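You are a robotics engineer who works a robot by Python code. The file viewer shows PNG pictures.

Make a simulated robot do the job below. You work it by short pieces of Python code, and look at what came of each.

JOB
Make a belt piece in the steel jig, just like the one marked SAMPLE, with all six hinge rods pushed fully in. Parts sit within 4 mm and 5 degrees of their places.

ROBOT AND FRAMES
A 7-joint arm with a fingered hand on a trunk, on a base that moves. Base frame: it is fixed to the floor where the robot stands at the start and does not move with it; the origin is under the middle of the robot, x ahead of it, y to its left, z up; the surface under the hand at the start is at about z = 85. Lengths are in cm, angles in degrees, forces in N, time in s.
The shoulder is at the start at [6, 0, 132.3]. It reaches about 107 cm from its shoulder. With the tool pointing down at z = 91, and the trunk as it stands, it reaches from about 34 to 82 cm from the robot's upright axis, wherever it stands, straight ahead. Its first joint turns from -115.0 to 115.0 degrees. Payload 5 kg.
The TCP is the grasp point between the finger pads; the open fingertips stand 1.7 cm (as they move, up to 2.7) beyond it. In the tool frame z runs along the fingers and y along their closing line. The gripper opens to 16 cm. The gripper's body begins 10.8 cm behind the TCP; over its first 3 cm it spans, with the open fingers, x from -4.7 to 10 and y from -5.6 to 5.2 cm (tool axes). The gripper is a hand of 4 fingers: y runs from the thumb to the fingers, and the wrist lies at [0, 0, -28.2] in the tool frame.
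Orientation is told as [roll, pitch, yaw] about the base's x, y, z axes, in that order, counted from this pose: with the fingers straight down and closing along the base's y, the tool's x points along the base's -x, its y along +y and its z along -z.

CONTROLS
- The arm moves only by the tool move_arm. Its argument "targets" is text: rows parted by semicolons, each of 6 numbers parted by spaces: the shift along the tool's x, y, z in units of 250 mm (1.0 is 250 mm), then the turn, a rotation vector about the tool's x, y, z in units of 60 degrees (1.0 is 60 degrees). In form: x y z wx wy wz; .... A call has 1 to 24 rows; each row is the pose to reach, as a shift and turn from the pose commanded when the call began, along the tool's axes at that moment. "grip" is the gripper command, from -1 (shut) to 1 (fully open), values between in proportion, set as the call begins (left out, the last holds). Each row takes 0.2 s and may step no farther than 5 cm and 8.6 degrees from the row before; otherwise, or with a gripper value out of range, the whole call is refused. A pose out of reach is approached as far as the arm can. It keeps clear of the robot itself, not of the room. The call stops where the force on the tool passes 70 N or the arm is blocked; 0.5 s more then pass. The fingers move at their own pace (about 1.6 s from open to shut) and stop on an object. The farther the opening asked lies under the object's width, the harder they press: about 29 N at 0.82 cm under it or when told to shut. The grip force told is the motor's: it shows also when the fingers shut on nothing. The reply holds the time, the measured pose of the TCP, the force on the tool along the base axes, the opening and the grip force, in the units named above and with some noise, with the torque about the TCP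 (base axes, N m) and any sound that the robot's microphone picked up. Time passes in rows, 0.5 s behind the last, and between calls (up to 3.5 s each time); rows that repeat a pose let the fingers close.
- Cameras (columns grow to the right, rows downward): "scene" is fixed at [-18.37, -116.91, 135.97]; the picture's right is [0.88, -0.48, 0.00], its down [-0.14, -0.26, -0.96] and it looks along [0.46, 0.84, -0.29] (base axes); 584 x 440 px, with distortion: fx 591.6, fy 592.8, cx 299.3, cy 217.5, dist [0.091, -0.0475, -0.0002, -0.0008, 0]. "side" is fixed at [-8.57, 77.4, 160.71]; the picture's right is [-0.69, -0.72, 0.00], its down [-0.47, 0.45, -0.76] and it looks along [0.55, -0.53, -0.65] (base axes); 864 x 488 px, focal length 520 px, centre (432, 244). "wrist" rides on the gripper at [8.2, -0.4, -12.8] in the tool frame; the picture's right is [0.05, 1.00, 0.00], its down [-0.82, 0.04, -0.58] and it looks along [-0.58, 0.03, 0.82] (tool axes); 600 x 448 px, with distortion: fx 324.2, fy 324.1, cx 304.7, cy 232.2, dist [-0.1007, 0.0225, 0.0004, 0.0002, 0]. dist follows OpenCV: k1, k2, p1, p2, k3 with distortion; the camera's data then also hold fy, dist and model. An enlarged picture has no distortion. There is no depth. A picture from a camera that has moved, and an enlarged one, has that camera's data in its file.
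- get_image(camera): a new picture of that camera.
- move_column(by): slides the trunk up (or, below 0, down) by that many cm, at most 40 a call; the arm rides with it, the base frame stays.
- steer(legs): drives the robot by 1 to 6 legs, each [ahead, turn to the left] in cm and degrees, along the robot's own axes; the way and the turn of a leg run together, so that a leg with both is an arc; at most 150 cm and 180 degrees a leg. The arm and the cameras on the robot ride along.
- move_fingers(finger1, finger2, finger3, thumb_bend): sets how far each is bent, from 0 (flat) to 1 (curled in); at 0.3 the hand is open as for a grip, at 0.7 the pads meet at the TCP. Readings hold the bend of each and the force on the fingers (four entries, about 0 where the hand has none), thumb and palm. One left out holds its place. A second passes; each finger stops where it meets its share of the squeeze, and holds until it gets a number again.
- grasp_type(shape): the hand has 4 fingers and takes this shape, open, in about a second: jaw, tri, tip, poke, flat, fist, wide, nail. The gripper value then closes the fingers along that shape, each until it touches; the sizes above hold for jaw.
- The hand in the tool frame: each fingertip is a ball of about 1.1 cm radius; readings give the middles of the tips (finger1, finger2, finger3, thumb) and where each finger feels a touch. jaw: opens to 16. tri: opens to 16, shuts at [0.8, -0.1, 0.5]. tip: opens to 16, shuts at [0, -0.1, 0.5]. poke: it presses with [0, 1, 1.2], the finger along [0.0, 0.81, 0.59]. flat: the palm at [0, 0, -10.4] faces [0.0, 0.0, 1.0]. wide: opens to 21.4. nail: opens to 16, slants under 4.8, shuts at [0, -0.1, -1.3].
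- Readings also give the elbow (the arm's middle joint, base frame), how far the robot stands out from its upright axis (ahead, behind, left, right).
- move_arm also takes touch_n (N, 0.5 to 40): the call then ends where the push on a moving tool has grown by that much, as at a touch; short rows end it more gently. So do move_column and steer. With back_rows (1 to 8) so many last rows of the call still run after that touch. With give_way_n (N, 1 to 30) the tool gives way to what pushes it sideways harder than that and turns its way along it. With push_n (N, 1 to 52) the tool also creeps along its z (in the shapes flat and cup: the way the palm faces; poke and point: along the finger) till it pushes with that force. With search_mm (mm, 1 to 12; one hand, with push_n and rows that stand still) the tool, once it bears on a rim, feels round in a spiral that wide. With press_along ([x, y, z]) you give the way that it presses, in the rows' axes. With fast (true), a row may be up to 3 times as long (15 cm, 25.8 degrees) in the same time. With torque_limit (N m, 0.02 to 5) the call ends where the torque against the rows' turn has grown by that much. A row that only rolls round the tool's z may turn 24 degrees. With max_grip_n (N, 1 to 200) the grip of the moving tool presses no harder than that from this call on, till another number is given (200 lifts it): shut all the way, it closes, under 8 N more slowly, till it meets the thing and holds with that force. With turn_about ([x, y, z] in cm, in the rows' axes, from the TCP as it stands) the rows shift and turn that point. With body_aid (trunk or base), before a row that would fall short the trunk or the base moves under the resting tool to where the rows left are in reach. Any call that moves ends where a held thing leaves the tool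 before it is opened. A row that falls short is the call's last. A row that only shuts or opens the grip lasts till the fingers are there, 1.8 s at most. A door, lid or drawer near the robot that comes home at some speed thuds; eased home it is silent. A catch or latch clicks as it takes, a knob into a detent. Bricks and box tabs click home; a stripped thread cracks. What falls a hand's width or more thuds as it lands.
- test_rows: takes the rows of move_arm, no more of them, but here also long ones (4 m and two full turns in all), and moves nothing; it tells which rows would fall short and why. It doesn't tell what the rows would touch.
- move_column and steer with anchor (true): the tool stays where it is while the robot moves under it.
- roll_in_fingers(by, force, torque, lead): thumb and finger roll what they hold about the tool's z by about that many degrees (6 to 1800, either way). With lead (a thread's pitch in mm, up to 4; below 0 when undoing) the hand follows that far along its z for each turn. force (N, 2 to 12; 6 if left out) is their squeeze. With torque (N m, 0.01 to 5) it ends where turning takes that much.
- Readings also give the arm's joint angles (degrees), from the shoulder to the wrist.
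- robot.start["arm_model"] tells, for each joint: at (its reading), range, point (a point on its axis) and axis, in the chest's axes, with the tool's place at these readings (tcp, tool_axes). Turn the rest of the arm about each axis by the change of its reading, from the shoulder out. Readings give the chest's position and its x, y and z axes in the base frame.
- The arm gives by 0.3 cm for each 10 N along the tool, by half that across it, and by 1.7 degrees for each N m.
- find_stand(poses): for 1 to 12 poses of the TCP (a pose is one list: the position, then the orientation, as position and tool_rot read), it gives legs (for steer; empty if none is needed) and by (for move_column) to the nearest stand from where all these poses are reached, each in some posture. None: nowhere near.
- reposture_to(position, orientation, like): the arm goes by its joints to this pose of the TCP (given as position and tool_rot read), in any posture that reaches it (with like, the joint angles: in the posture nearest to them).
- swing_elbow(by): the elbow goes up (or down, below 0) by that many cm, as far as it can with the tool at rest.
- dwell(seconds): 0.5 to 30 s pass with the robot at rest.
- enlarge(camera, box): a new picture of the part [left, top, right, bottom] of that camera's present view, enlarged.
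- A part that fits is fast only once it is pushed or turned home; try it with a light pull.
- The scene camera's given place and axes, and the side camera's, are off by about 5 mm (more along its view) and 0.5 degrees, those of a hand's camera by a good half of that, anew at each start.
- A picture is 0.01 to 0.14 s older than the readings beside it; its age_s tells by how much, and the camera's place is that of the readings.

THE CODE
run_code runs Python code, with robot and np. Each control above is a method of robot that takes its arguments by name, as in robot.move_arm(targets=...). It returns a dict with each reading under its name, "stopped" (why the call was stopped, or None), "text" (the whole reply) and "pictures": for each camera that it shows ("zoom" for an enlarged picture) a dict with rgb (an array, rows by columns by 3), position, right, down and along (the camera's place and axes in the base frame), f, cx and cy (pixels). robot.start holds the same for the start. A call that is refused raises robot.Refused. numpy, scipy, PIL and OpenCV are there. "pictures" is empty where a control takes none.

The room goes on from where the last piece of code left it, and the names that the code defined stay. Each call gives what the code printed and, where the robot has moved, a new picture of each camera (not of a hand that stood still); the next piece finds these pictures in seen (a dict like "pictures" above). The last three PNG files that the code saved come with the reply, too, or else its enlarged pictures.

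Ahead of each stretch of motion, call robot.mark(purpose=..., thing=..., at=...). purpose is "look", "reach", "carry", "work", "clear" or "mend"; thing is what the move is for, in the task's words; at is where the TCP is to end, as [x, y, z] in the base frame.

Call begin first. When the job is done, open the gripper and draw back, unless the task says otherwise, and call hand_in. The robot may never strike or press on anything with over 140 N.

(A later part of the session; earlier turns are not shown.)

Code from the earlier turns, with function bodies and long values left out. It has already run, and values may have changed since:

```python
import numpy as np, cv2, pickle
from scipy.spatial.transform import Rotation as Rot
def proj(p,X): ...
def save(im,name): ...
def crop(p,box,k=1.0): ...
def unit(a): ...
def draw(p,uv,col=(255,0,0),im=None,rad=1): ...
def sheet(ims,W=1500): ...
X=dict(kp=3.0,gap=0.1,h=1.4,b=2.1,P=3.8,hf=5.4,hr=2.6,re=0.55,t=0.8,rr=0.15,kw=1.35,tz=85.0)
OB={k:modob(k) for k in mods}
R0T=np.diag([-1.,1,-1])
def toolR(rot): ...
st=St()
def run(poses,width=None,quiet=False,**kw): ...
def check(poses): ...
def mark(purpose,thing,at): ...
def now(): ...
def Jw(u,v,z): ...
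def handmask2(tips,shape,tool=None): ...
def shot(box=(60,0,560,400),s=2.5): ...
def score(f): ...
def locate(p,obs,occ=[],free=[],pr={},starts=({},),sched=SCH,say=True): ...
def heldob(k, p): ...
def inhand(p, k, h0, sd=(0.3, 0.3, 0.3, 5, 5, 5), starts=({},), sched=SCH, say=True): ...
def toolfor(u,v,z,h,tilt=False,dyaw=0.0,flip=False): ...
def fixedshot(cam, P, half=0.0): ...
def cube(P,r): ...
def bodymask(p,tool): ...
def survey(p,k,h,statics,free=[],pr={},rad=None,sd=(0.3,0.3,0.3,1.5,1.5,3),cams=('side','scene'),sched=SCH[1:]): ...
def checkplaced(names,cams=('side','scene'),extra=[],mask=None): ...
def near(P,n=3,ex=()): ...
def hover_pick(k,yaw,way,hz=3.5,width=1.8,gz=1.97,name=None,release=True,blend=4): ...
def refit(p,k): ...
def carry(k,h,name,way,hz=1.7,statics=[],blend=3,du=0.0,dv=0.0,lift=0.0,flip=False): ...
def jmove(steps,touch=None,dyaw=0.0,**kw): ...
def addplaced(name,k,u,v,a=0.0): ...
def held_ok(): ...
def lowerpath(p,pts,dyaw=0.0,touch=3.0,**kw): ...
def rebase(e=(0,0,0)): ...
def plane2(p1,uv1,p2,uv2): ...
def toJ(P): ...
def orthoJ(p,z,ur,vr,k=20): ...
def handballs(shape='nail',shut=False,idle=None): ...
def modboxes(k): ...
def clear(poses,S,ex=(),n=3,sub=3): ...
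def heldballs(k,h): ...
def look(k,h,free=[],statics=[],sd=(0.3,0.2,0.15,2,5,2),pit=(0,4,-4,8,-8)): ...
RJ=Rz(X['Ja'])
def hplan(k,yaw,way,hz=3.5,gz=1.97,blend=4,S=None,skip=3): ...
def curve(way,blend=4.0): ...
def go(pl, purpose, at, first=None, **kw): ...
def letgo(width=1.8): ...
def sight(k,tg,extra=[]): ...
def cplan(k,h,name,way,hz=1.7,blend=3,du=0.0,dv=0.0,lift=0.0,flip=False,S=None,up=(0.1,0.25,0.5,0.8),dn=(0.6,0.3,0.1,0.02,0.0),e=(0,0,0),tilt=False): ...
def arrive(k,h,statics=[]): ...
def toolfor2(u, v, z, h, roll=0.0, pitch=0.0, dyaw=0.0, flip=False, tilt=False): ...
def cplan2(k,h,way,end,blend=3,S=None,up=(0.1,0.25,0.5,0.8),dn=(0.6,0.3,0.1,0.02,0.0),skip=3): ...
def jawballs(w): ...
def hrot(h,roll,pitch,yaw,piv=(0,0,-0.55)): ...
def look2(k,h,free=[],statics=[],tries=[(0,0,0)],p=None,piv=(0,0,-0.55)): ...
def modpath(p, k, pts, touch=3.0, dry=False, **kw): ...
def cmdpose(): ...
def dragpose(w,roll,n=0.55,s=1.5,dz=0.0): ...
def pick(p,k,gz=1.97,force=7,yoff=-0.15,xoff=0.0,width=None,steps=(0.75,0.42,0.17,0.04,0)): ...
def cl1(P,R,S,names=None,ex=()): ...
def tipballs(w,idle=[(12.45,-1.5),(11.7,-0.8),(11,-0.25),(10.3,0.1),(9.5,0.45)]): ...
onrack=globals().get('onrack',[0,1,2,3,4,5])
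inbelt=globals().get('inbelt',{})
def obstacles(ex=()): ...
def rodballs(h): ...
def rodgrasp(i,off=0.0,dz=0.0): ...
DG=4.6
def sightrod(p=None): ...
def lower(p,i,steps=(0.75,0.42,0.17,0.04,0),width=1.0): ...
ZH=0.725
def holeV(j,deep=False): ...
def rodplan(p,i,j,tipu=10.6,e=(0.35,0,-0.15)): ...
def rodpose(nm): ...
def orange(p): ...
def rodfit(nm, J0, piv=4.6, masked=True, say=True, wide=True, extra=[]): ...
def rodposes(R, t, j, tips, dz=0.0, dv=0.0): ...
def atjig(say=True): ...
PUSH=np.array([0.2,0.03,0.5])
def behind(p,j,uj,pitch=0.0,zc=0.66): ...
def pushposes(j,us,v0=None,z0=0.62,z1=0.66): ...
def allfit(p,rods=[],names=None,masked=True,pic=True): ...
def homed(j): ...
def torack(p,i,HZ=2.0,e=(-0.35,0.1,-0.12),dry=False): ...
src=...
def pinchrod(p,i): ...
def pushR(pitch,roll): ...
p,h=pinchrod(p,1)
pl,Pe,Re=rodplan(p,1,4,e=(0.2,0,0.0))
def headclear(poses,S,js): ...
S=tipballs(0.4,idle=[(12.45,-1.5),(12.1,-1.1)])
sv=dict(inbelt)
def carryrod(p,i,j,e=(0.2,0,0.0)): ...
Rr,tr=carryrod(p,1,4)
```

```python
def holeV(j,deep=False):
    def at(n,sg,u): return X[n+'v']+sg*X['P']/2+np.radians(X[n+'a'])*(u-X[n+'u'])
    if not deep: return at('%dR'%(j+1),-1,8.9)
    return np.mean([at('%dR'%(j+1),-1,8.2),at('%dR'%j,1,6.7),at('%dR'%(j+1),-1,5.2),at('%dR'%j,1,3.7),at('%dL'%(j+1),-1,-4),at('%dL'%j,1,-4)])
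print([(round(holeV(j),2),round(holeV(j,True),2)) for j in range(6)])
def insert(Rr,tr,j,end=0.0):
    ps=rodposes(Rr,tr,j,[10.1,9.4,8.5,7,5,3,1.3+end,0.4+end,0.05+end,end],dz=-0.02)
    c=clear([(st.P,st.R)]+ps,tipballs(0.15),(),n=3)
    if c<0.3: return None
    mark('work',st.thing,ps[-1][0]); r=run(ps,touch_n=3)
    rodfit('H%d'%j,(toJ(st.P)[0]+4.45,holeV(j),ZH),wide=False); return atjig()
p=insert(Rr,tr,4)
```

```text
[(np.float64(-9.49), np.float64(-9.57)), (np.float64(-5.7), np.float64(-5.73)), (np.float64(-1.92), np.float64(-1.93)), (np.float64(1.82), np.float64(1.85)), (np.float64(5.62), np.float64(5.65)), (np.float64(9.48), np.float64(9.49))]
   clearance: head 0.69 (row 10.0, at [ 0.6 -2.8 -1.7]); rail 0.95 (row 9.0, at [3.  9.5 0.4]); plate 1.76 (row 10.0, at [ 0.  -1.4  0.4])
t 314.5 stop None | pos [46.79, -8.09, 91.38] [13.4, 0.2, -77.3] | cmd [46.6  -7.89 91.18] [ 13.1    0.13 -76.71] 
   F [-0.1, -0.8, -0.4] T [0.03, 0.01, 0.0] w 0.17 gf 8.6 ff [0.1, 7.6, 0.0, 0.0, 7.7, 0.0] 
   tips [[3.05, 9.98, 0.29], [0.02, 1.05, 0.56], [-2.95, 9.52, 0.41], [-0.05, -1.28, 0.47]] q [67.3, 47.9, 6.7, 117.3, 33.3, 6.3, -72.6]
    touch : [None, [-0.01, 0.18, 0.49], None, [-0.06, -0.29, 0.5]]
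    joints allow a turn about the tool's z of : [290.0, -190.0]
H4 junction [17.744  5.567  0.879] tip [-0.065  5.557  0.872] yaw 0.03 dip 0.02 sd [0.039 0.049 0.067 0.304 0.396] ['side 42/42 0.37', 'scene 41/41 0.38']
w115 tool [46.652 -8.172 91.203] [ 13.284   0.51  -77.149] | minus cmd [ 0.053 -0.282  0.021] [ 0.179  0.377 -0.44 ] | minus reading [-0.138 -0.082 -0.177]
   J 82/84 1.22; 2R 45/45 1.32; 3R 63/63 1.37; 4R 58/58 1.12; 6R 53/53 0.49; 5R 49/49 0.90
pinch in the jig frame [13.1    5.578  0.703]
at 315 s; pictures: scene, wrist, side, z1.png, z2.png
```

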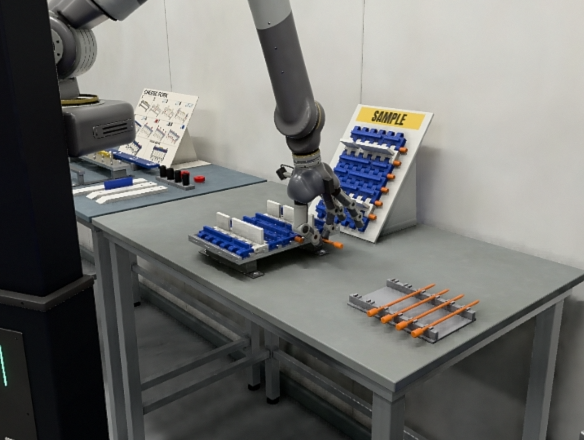

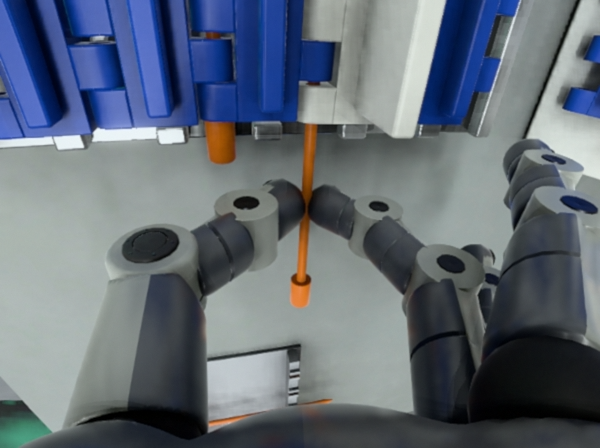

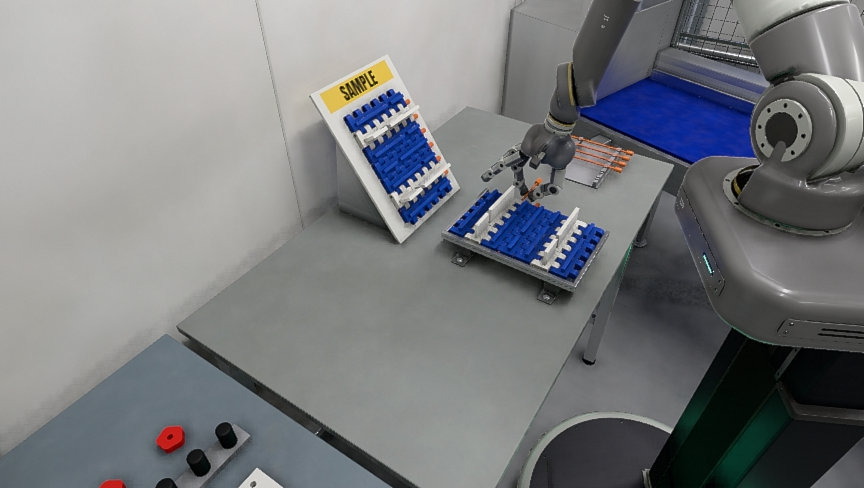

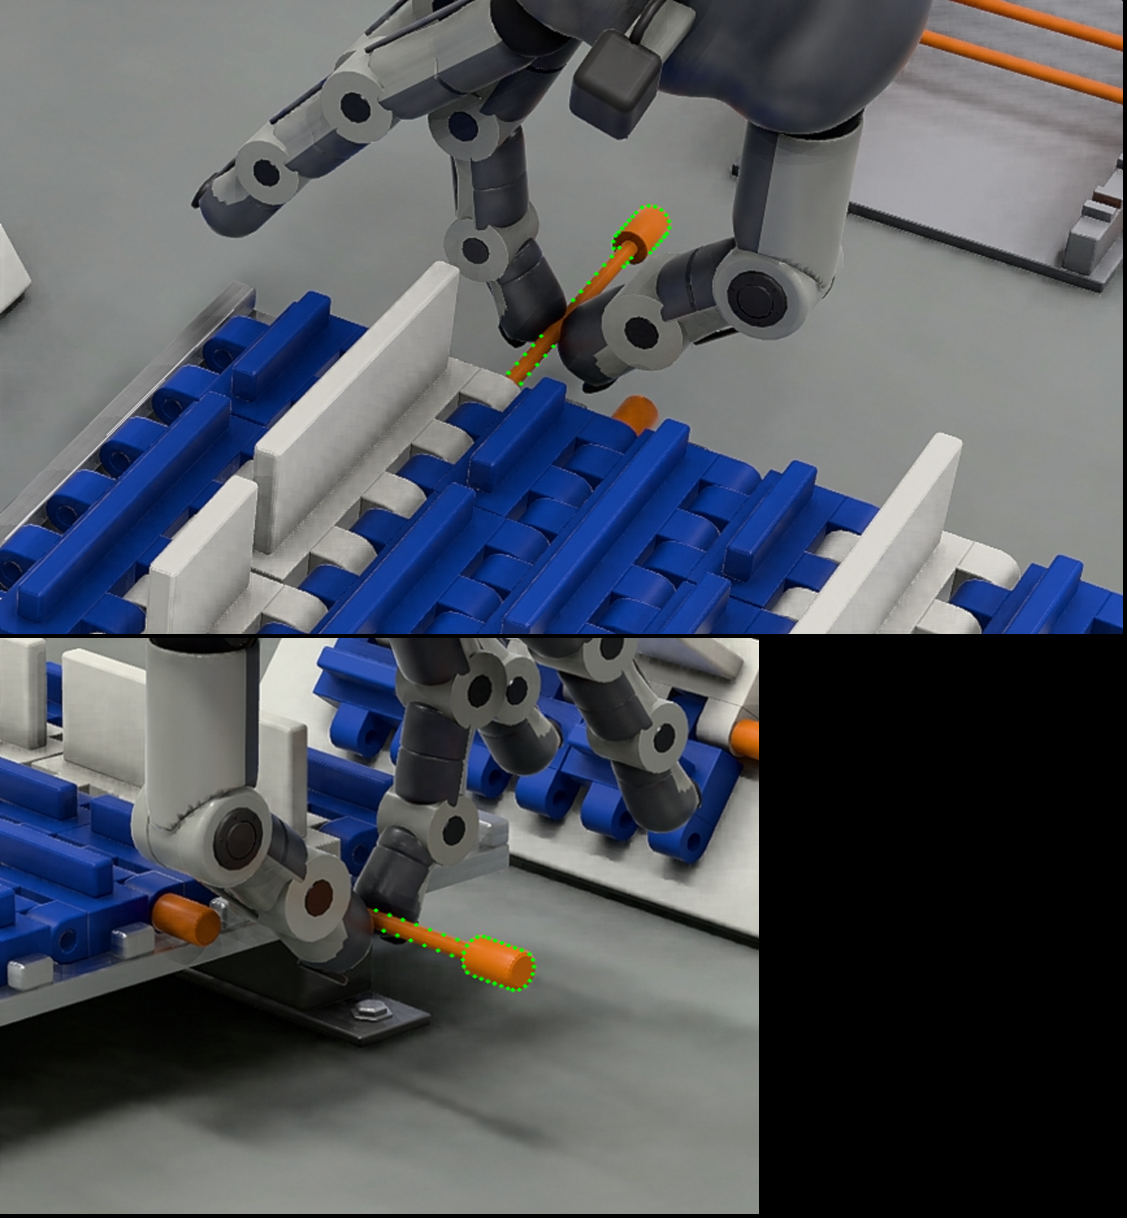

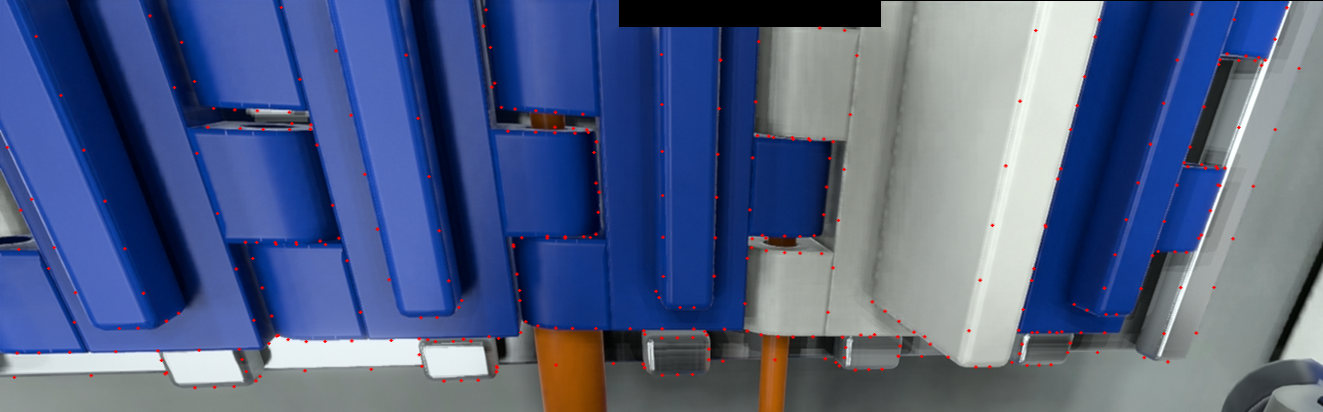

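```python
def behind(p,j,uj,pitch=0.0,roll=13.0,zc=0.64):
    st.P,st.R=p['tool']; st.P=st.P+[0,0,0.16]; c0=toJ(st.P+st.R@PUSH); u1=uj+1.8+1.35+0.35; v=holeV(j,True)*0.5+(c0[1]-0.1)*0.5
    R1=pushR(pitch,roll); rv=Rot.from_matrix(R1@st.R.T).as_rotvec(); ps=[(st.P,st.R)]
    for s in (0.08,0.28,0.55,0.8,0.95,1.0,1.0):
        R=Rot.from_rotvec(rv*s).as_matrix()@st.R; ps.append((Jw(*(c0+(np.array([u1,v,zc])-c0)*s))-R@PUSH,R))
    c=clear(ps,tipballs(2.4,idle=[(12.45,-1.5),(12.1,-1.1)]),(),n=3)
    if c<0.2 or not check(ps): return None
    mark('reach','hinge rod',ps[-1][0]); r=run(ps,width=2.4)
    Rr,tr=rodfit('H%d'%j,(uj,holeV(j),0.65),wide=False)
    z=robot.enlarge(camera='wrist',box=[210,90,410,240])['pictures']['zoom']; save(z['rgb'],'z2.png')
    print('push point by reading',toJ(np.array(r['position'])+[-0.17,-0.15,-0.03]+toolR(r['tool_rot'])@PUSH),'by command',toJ(st.P+st.R@PUSH)); return r
r=behind(p,4,17.75,pitch=12,roll=0)
```

```text
clearance: head 0.89 (row 0.0, at [ 0.6 -4.  -1.7]); lug 1.95 (row 0.0, at [ 0.6 -4.  -1.7]); plate 2.00 (row 0.0, at [ 0.  -2.5  0.7])
8 rows: every row is in reach
t 317.2 stop None | pos [48.93, -16.09, 90.87] [-0.1, 11.9, -77.2] | cmd [ 48.51 -16.2   91.08] [  0.    12.   -77.25] 
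   F [0.1, 0.5, -0.1] T [0.03, 0.01, 0.0] w 2.5 gf 0.0 ff [0.0, 0.1, 0.0, 0.0, 0.0, 0.0] 
   tips [[2.97, 12.34, -1.32], [-0.01, 2.24, 0.56], [-3.06, 12.47, -1.48], [0.05, -2.46, 0.4]] q [60.9, 58.5, -10.8, 89.8, 13.7, 50.8, -75.5]
    joints allow a turn about the tool's z of : [290.0, -140.0]
H4 junction [17.528  5.639  0.602] tip [-0.28   5.688  0.663] yaw -0.16 dip -0.20 sd [0.12  0.05  0.05  0.325 0.438] ['side 54/54 0.19', 'scene 16/16 0.54']
push point by reading [21.34   5.847  0.395] by command [21.25   5.617  0.64 ]
at 317 s; pictures: scene, wrist, side, z1.png, z2.png
```

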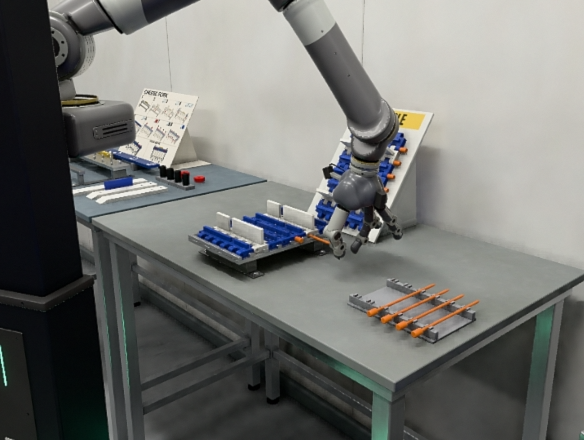

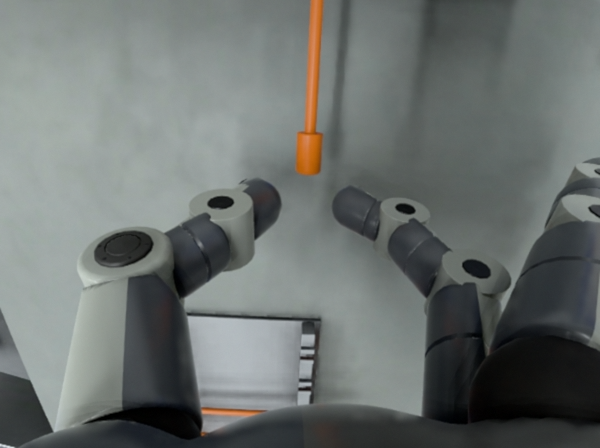

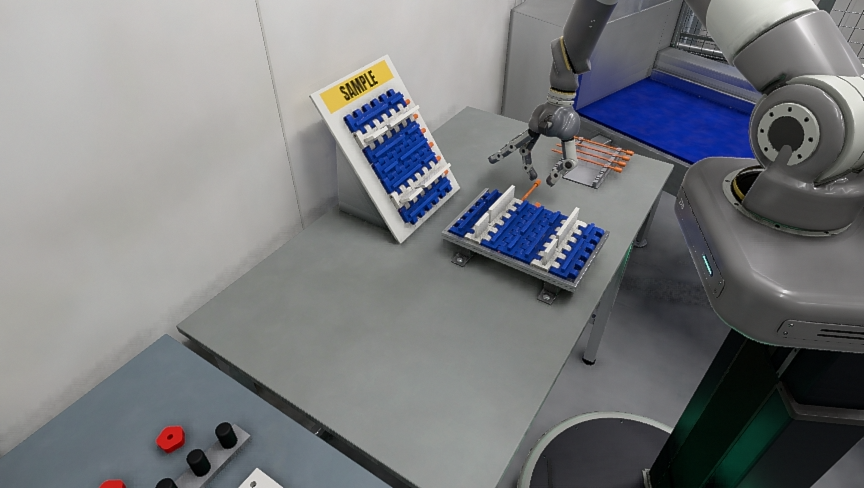

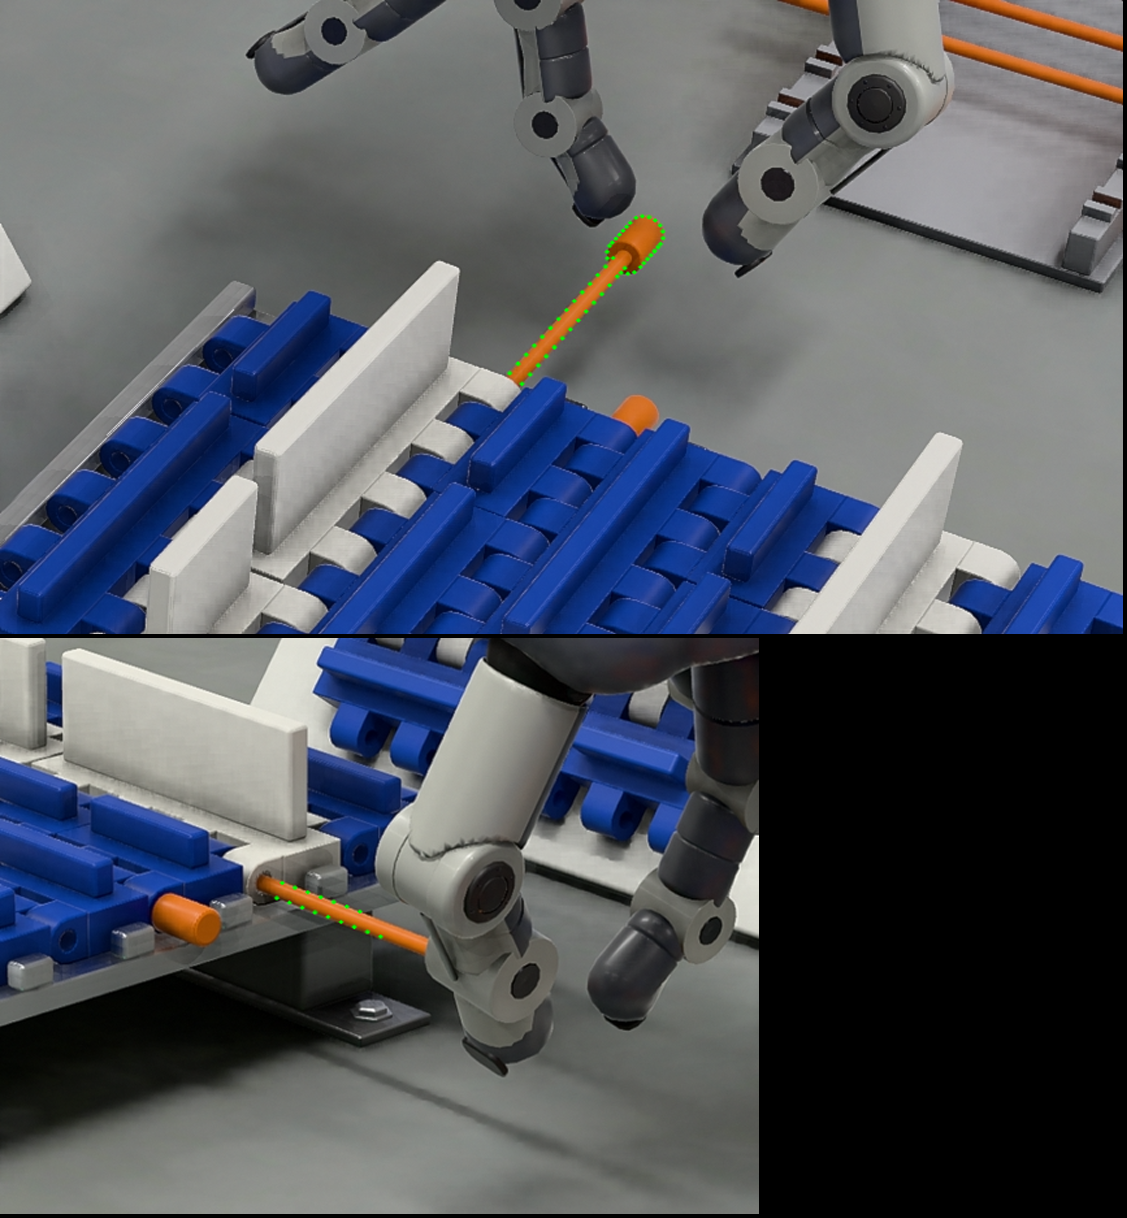

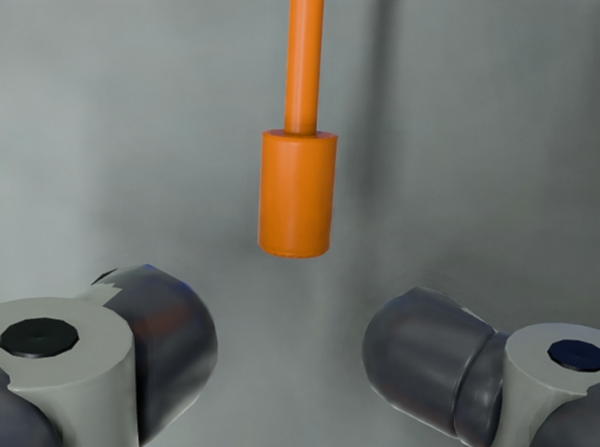

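```python
def balls(P,R,col,ims,qs,k=4):
    T=np.array(st.r['fingertips'])
    for n,(q,im) in enumerate(zip(qs,ims)):
        pc=q['cf'](q,X)
        for t,rad in ((T[1],1.1),(T[3],1.3)):
            c=P+R@(t+[0.2,0,0]); v=unit(pc['position']-c); a=unit(np.cross(v,[0,0,1])); b=np.cross(v,a); an=np.linspace(0,6.283,28)
            draw(q,proj(pc,c+rad*(np.cos(an)[:,None]*a+np.sin(an)[:,None]*b)),col=col,im=im)
def tipview(poses):
    c=st.P+st.R@PUSH; qs=[]
    for cam in ('side','scene'):
        q=fixedshot(cam,cube(c,1)); uv=proj(q['cf'](q,X),c); qs.append(crop(q,[uv[0]-115,uv[1]-85,uv[0]+115,uv[1]+75],3.2))
    ims=[np.clip(q['rgb']*1.5,0,255).astype(np.uint8) for q in qs]
    for (P,R),col in zip(poses,((0,255,0),(255,0,0))): balls(P,R,col,ims,qs)
    save(sheet(ims,1600),'z3.png')
tipview([(st.P,st.R),(np.array(r['position'])+[-0.17,-0.15,-0.03],toolR(r['tool_rot']))])
```

```text
at 317 s; pictures: z3.png
```

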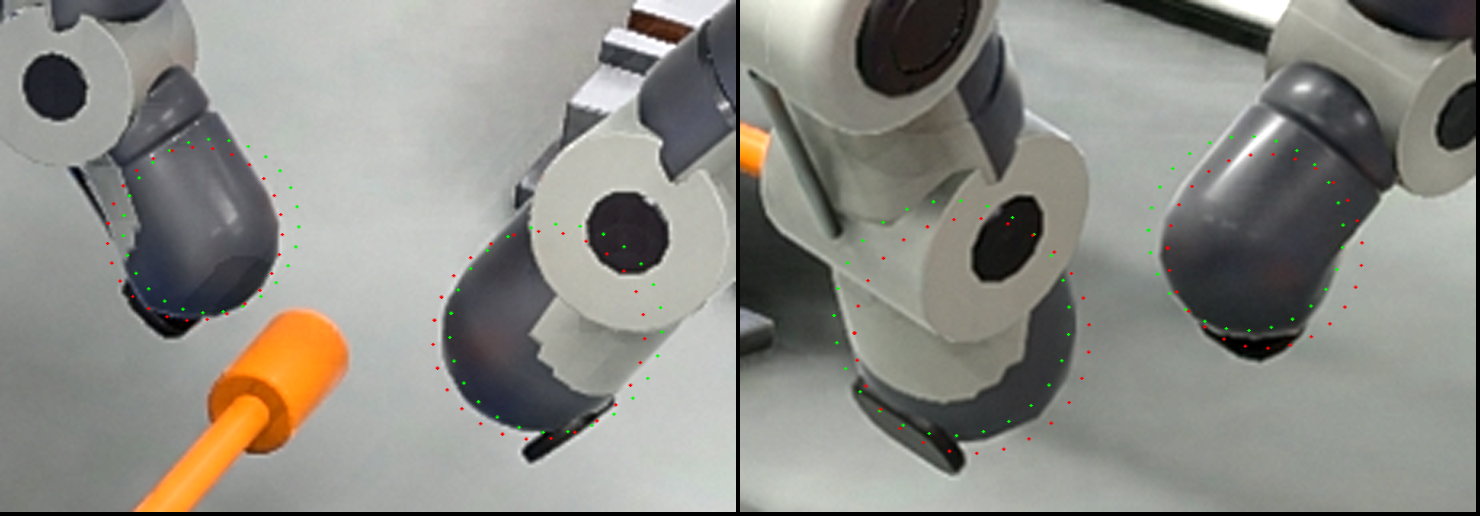

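```python
def push(j,d=(0,0,0),v0=None,end=11.15):
    st.P=st.P+RJ@np.array(d,float); u0=toJ(st.P+st.R@PUSH)[0]
    ps=pushposes(j,[u0-0.4,u0-1.0,u0-2.0,17.5,15.5,13.7,12.7,12.2,11.9,11.68,11.5,11.35,11.23,end],v0=v0)
    c=clear(ps[:-4],tipballs(0.4,idle=[(12.45,-1.5),(12.1,-1.1)]),(),n=3)
    if c<0.2 or not check(ps): return None
    mark('work',st.thing,ps[-1][0]); r=run(ps,width=0.4,touch_n=5)
    homed(j); p=atjig(False); allfit(p,list(inbelt.values()),pic=False); print('push point',toJ(p['tool'][0]+p['tool'][1]@PUSH))
    z=robot.enlarge(camera='wrist',box=[210,90,410,240])['pictures']['zoom']; save(z['rgb'],'z1.png'); return p
p=push(4,d=(0.05,0.03,-0.12),v0=5.64)
```

```text
clearance: head 0.47 (row 10.0, at [ 0.  -2.1 -0.4]); plate 0.68 (row 10.0, at [ 0.  -1.5  0.4]); lug 0.75 (row 10.0, at [ 0.  -1.5  0.4])
15 rows: every row is in reach
t 323.4 stop None | pos [46.43, -6.13, 91.16] [0.0, 11.9, -77.2] | cmd [46.32 -6.35 91.1 ] [  0.    12.   -77.25] 
   F [0.9, -2.0, 0.1] T [-0.02, 0.03, 0.01] w 0.44 gf 0.0 ff [0.0, 1.6, 0.0, 0.0, 1.1, 0.0] 
   tips [[2.99, 12.55, -1.47], [0.01, 1.33, 0.68], [-3.0, 12.25, -1.17], [-0.03, -1.53, 0.32]] q [54.0, 52.7, -8.0, 103.3, 19.5, 40.0, -69.1]
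    touch : [None, [0.49, 0.65, 0.63], None, [0.66, -0.7, 0.56]]
    joints allow a turn about the tool's z of : [290.0, -160.0]
pinch in the jig frame [11.127  5.607  0.498]
  0L(0.02,-0.12,-0.2) 0R(-0.01,-0.09,-0.3) 1L(-0.00,-0.12,-0.8) 1R(0.05,0.00,0.2) 2L(0.06,-0.03,0.4) 2R(0.08,-0.01,0.2) 3L(-0.02,-0.08,0.3) 3R(-0.05,-0.06,0.2) 4L(-0.07,-0.08,0.1) 4R(-0.12,0.02,-0.4) 5L(-0.09,-0.10,0.2) 5R(-0.14,0.00,-0.3) 6L(-0.01,0.06,-0.2) 6R(0.00,0.03,-1.0)
   H3 junction [8.731 1.928 0.654] belt side 8.83 gap -0.10 ['side 10/10 0.34', 'scene 21/21 0.39', 'w116 12/12 0.45']
   H4 junction [8.782 5.759 0.625] belt side 8.81 gap -0.03 ['side 11/11 0.27', 'w116 19/19 0.37']
push point [11.128  5.72   0.503]
at 323 s; pictures: scene, wrist, side, z2.png, z1.png
```

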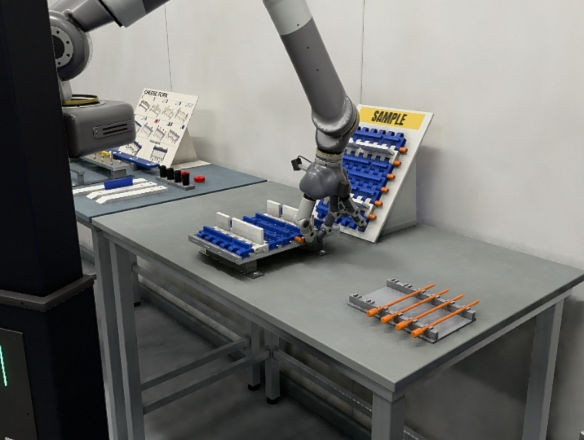

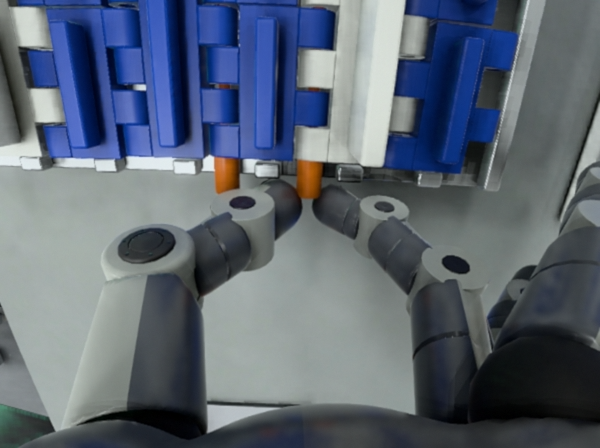

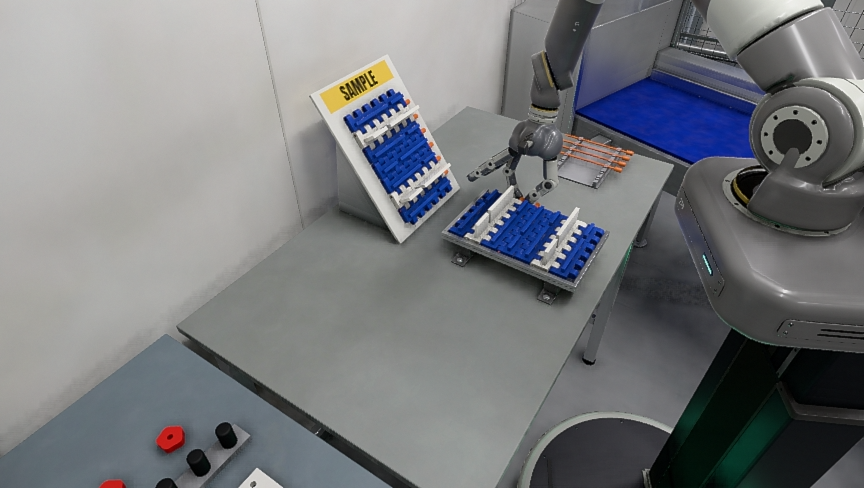

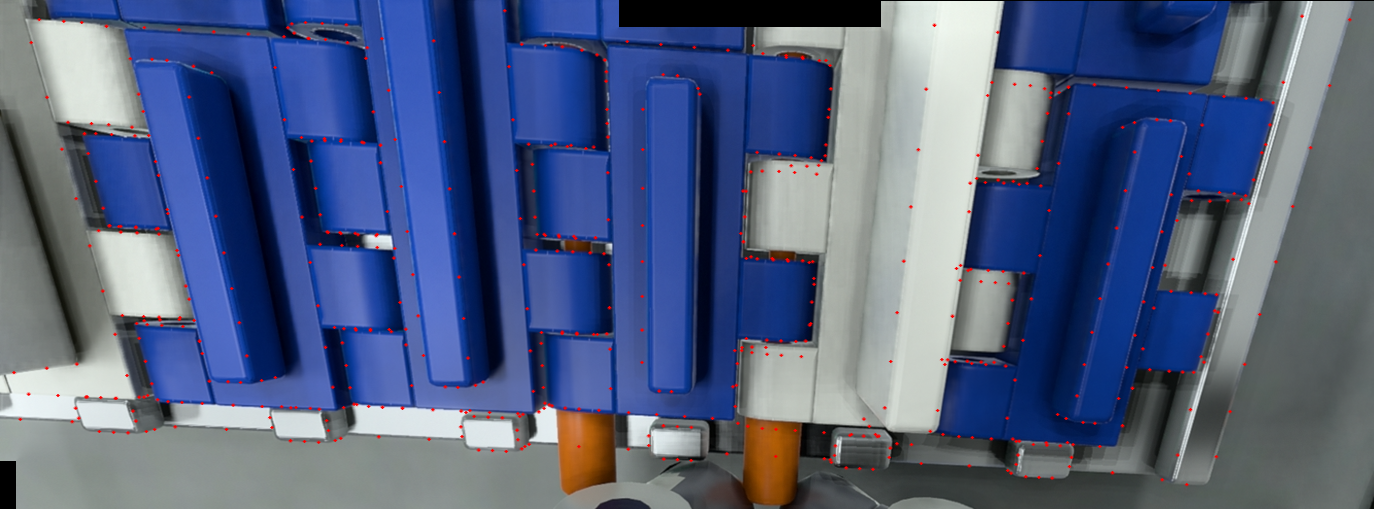

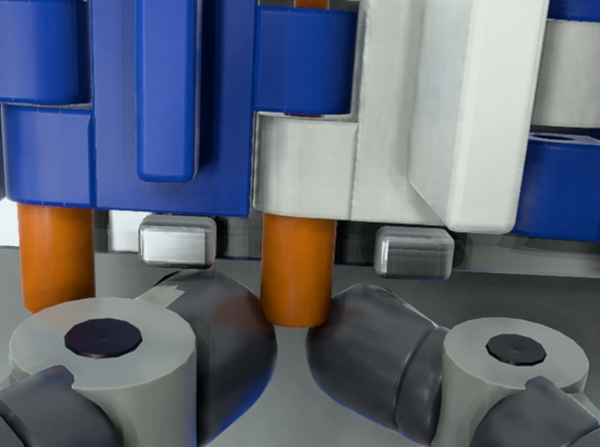

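```python
def fetch(p,i):
    p2=torack(p,i,e=(-0.35,0.25,0.0))
    if p2 is None: return None
    Pg,Rg=rodgrasp(i); d=p2['tool'][0]-Pg; print('hover error',d@RJ)
    if np.hypot(d[0],d[1])>0.7 or abs(d[2]-2)>0.6: return p2
    r=lower(p2,i); p3=sightrod(); print('error in tool axes',(p3['tool'][0]-Pg)@Rg)
    z=robot.enlarge(camera='wrist',box=[210,140,410,290])['pictures']['zoom']; save(z['rgb'],'z2.png'); return p3
p2=fetch(p,2)
if p2: p=p2
```

```text
clearance: R2 0.49 (row 15.0, at [ 0.  -1.8  0.5]); R3 1.13 (row 15.0, at [0.  1.6 0.7]); rack post 1.24 (row 15.0, at [ 0.  -1.8  0.5]); rack bar 1.46 (row 15.0, at [ 0.  -1.8  0.5])
18 rows: every row is in reach
t 327.0 stop None | pos [45.41, -36.36, 90.15] [13.1, 0.0, -166.8] | cmd [ 45.24 -36.57  89.77] [  13.      0.   -167.24] 
   F [0.2, 0.2, 0.2] T [0.01, 0.01, -0.02] w 0.83 gf 0.2 ff [0.0, 0.0, 0.0, 0.0, 0.0, 0.0] 
   tips [[2.99, 12.55, -1.47], [-0.01, 1.5, 0.58], [-3.0, 12.25, -1.17], [0.0, -1.85, 0.5]] q [52.4, 66.9, -37.4, 90.0, 45.5, 34.9, -7.4]
    joints allow a turn about the tool's z of : [200.0, -240.0]
w117 tool [ 44.989 -36.317  90.071] [  13.028   -0.002 -166.889] | minus cmd [0.102 0.001 0.297] [ 0.028 -0.002  0.35 ] | minus reading [-0.421  0.043 -0.079]
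   R2 70/70 0.38; R3 57/57 0.42; R4 38/38 0.28; R5 44/47 0.29
hover error [0.022 0.1   2.297]
t 328.5 stop None | pos [45.32, -36.28, 87.79] [13.0, 0.0, -167.4] | cmd [ 44.89 -36.32  87.77] [  13.      0.   -167.24] 
   F [0.9, -0.7, 1.6] T [0.02, 0.03, -0.03] w 0.83 gf 0.0 ff [0.0, 0.0, 0.0, 0.0, 1.5, 0.0] 
   tips [[2.99, 12.55, -1.47], [-0.01, 1.5, 0.58], [-3.0, 12.25, -1.17], [0.11, -1.77, 0.43]] q [53.3, 69.1, -36.0, 88.9, 47.1, 33.1, -7.1]
    touch : [None, None, None, [0.01, -2.04, 1.87]]
    joints allow a turn about the tool's z of : [200.0, -240.0]
w118 tool [ 44.804 -36.291  87.789] [  12.999    0.052 -167.354] | minus cmd [-0.083  0.027  0.015] [-0.001  0.052 -0.115] | minus reading [-0.516 -0.011 -0.001]
   R2 74/74 0.44; R3 59/59 0.38; R4 35/37 0.32; R5 41/44 0.38
error in tool axes [-0.075 -0.04  -0.025]
at 329 s; pictures: scene, wrist, side, z1.png, z2.png
```

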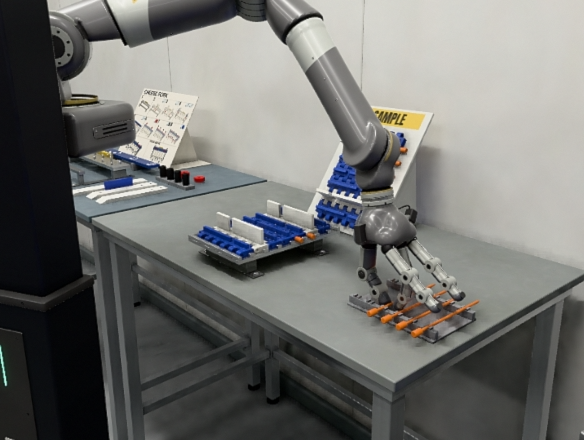

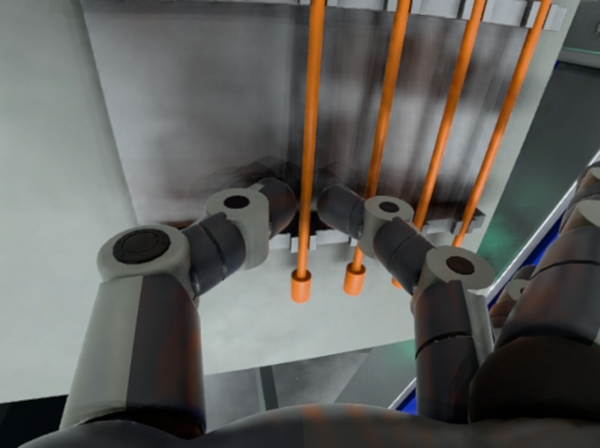

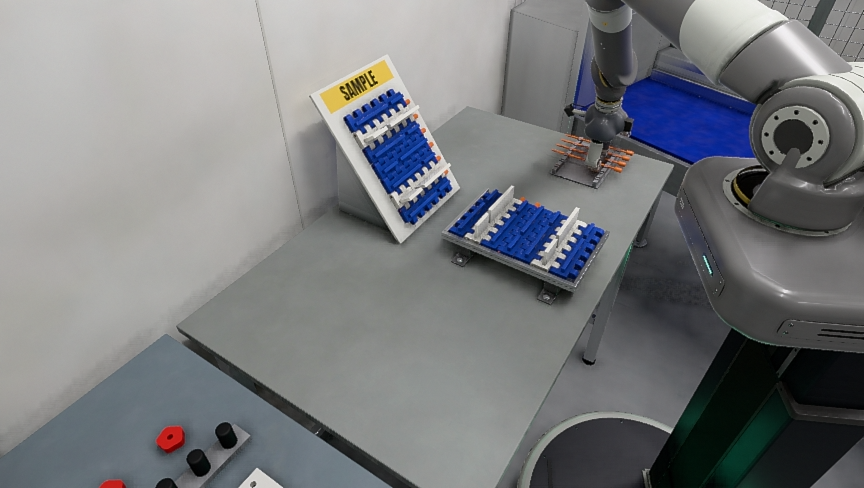

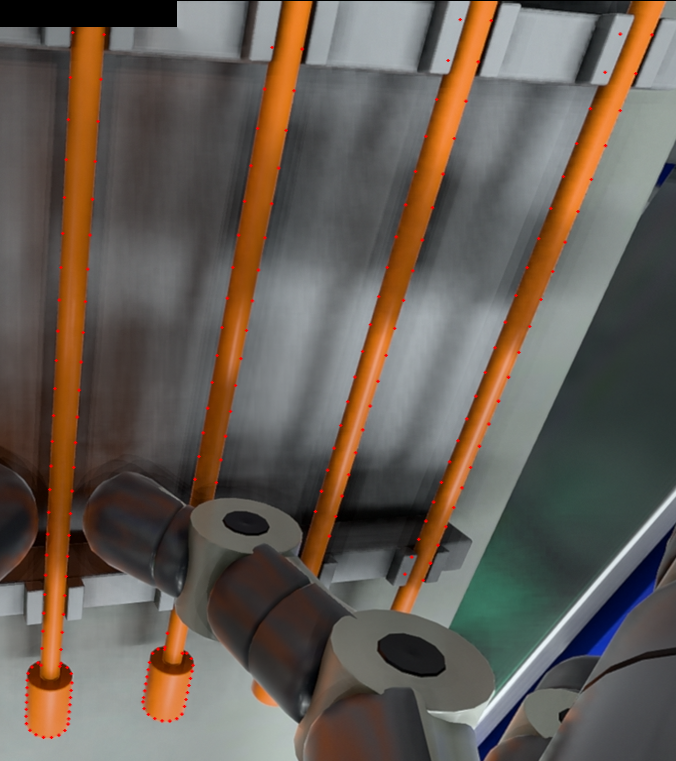

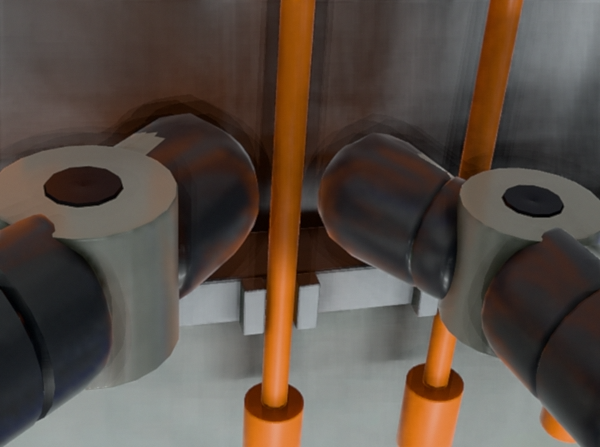

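```python
_rg=rodgrasp
def rodgrasp(i,off=0.0,dz=0.06): return _rg(i,off,dz)
p,h=pinchrod(p,2)
t=st.r.get('touch'); ok=t and t[1] and t[3] and abs(t[1][2]-0.5)<0.25 and abs(t[3][2]-0.5)<0.25
if ok: Rr,tr=carryrod(p,2,5)
```

```text
t 329.4 stop None | pos [45.44, -36.32, 87.8] [13.0, 0.0, -167.4] | cmd [ 44.89 -36.32  87.83] [  13.      0.   -167.24] 
   F [-0.5, 0.4, 0.4] T [0.0, -0.01, -0.01] w 0.01 gf 8.8 ff [0.0, 5.5, 0.0, 0.1, 6.1, 0.1] 
   tips [[3.03, 12.11, -1.2], [0.0, 1.04, 0.59], [-2.97, 12.14, -1.05], [-0.01, -1.26, 0.5]] q [53.3, 69.2, -36.1, 88.7, 47.0, 33.3, -6.9]
    touch : [None, [0.02, 0.13, 0.52], None, [0.04, -0.3, 0.63]]
    joints allow a turn about the tool's z of : [200.0, -240.0]
w119 tool [ 45.008 -36.191  87.882] [  12.793   -0.05  -167.35 ] | minus cmd [0.121 0.127 0.048] [-0.207 -0.05  -0.111] | minus reading [-0.432  0.129  0.082]
   R2 67/67 0.49; R3 56/56 0.66; R4 36/37 0.49; R5 43/46 0.32
error in tool axes [ 0.146 -0.084 -0.068]
w119 in hand [  4.366   0.     -0.473  -0.     -0.044 180.087] sd [0.099 0.014 0.089 0.1   0.922 0.1  ] 67 / 67 0.51 px
   clearance: rack post 1.49 (row 0.0, at [ 0.  -1.4  0.4]); rack bar 1.79 (row 0.0, at [ 0.  -1.4  0.4]); R3 1.94 (row 0.0, at [0.  1.2 0.6])
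   clearance: plate 0.78 (row 15.0, at [13.2 -0.   0.5]); lug 1.19 (row 15.0, at [13.2 -0.   0.5]); 6R 1.63 (row 15.0, at [13.2 -0.   0.5])
19 rows: every row is in reach
t 333.3 stop None | pos [52.94, -18.1, 90.99] [12.7, -0.1, -77.4] | cmd [ 52.56 -17.8   91.18] [ 12.79  -0.05 -77.35] 
   F [0.1, -0.5, -0.5] T [0.02, 0.0, 0.02] w 0.01 gf 8.7 ff [0.0, 8.4, 0.0, 0.1, 8.3, 0.0] 
   tips [[3.01, 9.46, 0.47], [0.01, 1.09, 0.53], [-3.02, 9.53, 0.4], [-0.03, -1.23, 0.45]] q [66.7, 54.5, -1.9, 98.4, 24.1, 22.7, -74.1]
    touch : [None, [0.01, 0.28, 0.49], None, [-0.02, -0.19, 0.54]]
    joints allow a turn about the tool's z of : [290.0, -160.0]
hole at V 9.47 z 0.72
H5 junction [28.812  9.438  0.517] tip [11.004  9.511  0.386] yaw -0.23 dip 0.42 sd [0.036 0.026 0.029 0.186 0.179] ['side 56/56 0.31', 'scene 52/52 0.24']
at 333 s; pictures: scene, wrist, side, z2.png, z1.png
```

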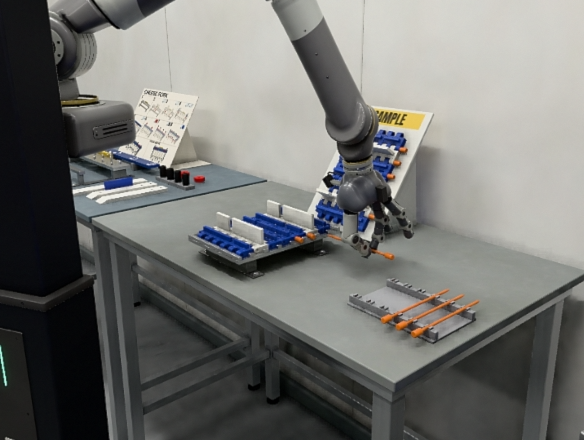

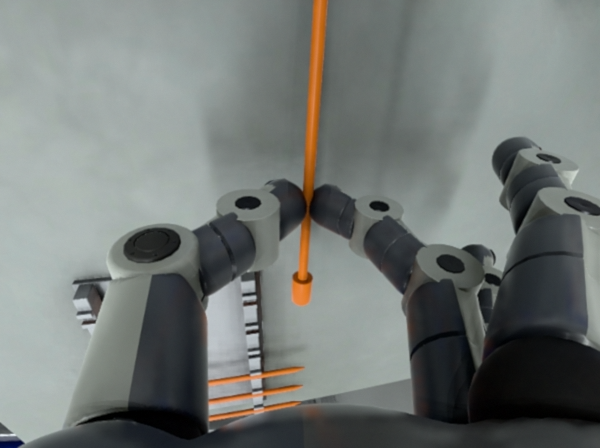

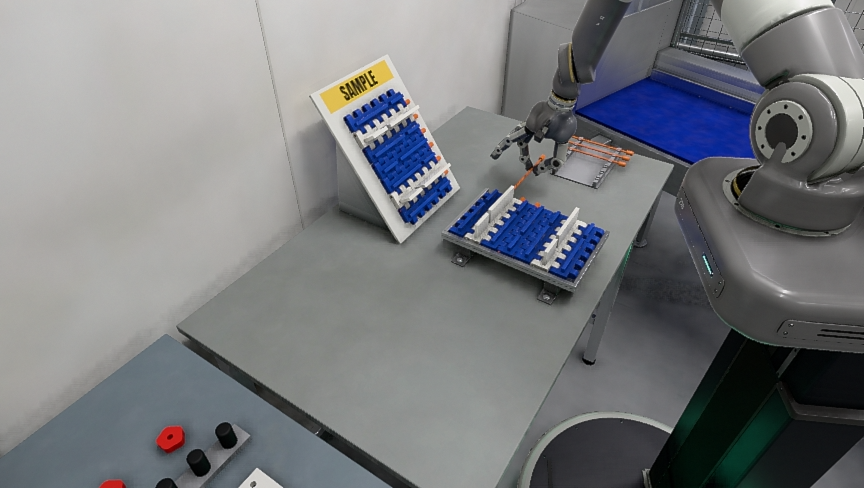

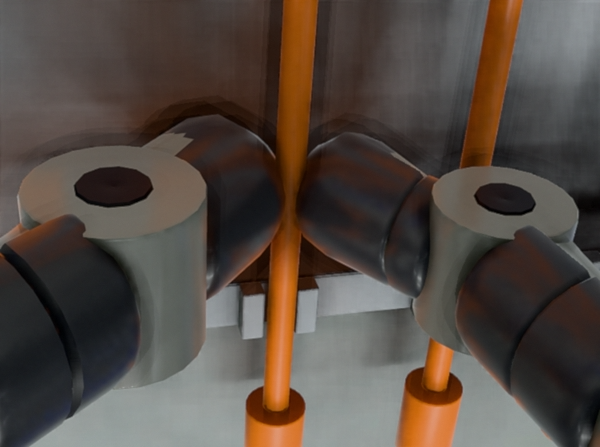

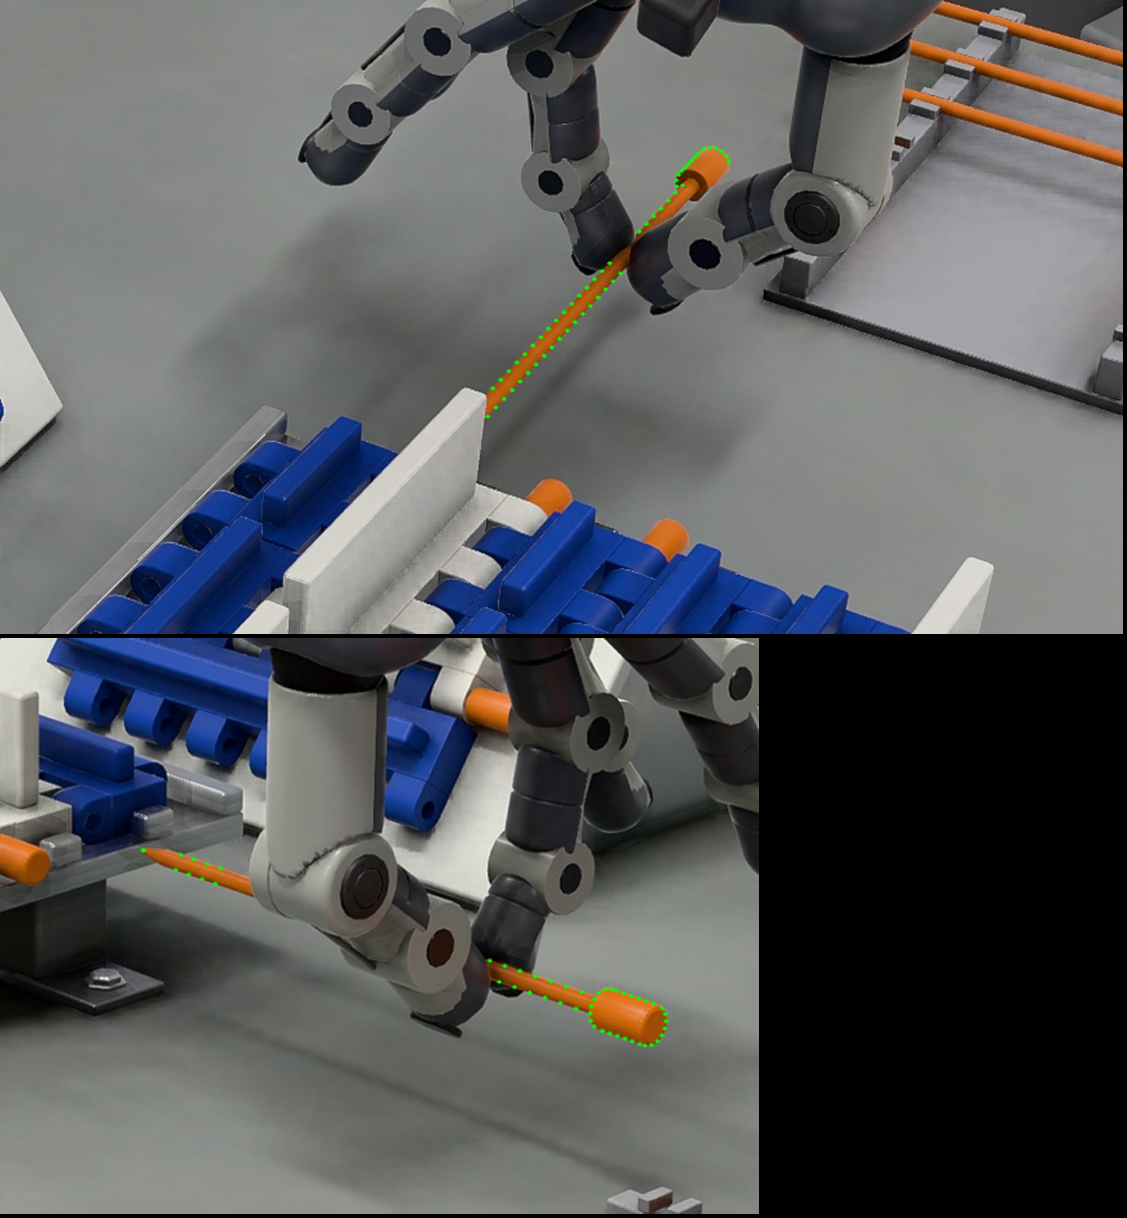

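```python
def insert(Rr,tr,j,end=0.0):
    us=[10.2,9.5,8.5,7,5,3,1.3+end,0.4+end,0.05+end,end]
    ps=[rodposes(Rr,tr,j,[u],dz=-0.01-0.1*np.clip((8.5-u)/6,0,1),dv=0.05*np.clip((8.5-u)/6,0,1))[0] for u in us]
    c=clear([(st.P,st.R)]+ps,tipballs(0.15),(),n=3)
    if c<0.3: return None
    mark('work',st.thing,ps[-1][0]); r=run(ps,touch_n=3)
    rodfit('H%d'%j,(toJ(st.P)[0]+4.45,holeV(j),ZH),wide=False); return atjig()
p=insert(Rr,tr,5)
```

```text
clearance: head 0.78 (row 10.0, at [ 0.6 -2.8 -1.7]); plate 1.79 (row 10.0, at [ 0.  -1.4  0.4]); lug 1.82 (row 10.0, at [ 0.6 -2.8 -1.7])
t 338.1 stop None | pos [50.45, -7.12, 90.95] [12.5, -0.1, -77.1] | cmd [50.42 -7.05 91.31] [ 12.79   0.37 -77.12] 
   F [0.0, -1.7, 1.2] T [-0.04, -0.01, -0.02] w 0.01 gf 8.7 ff [0.0, 8.3, 0.1, 0.0, 8.3, 0.0] 
   tips [[3.01, 9.46, 0.47], [0.02, 0.97, 0.63], [-3.02, 9.53, 0.4], [-0.06, -1.3, 0.45]] q [59.8, 49.8, 1.6, 111.1, 29.6, 11.7, -66.8]
    touch : [None, [-0.02, 0.17, 0.5], None, [-0.04, -0.24, 0.51]]
    joints allow a turn about the tool's z of : [280.0, -190.0]
H5 junction [17.73   9.389  0.447] tip [-0.078  9.424  0.512] yaw -0.11 dip -0.21 sd [0.041 0.087 0.079 0.476 0.446] ['side 17/17 0.24', 'scene 38/40 0.44']
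w120 tool [50.381 -7.432 90.906] [ 12.549   0.14  -77.159] | minus cmd [-0.037 -0.379 -0.408] [-0.244 -0.232 -0.043] | minus reading [-0.069 -0.312 -0.044]
   J 70/76 1.21; 3R 39/39 0.40; 4R 65/65 0.73; 6R 64/75 1.63; 5R 57/59 1.36
pinch in the jig frame [13.204  9.373  0.404]
at 338 s; pictures: scene, wrist, side, z1.png, z2.png
```

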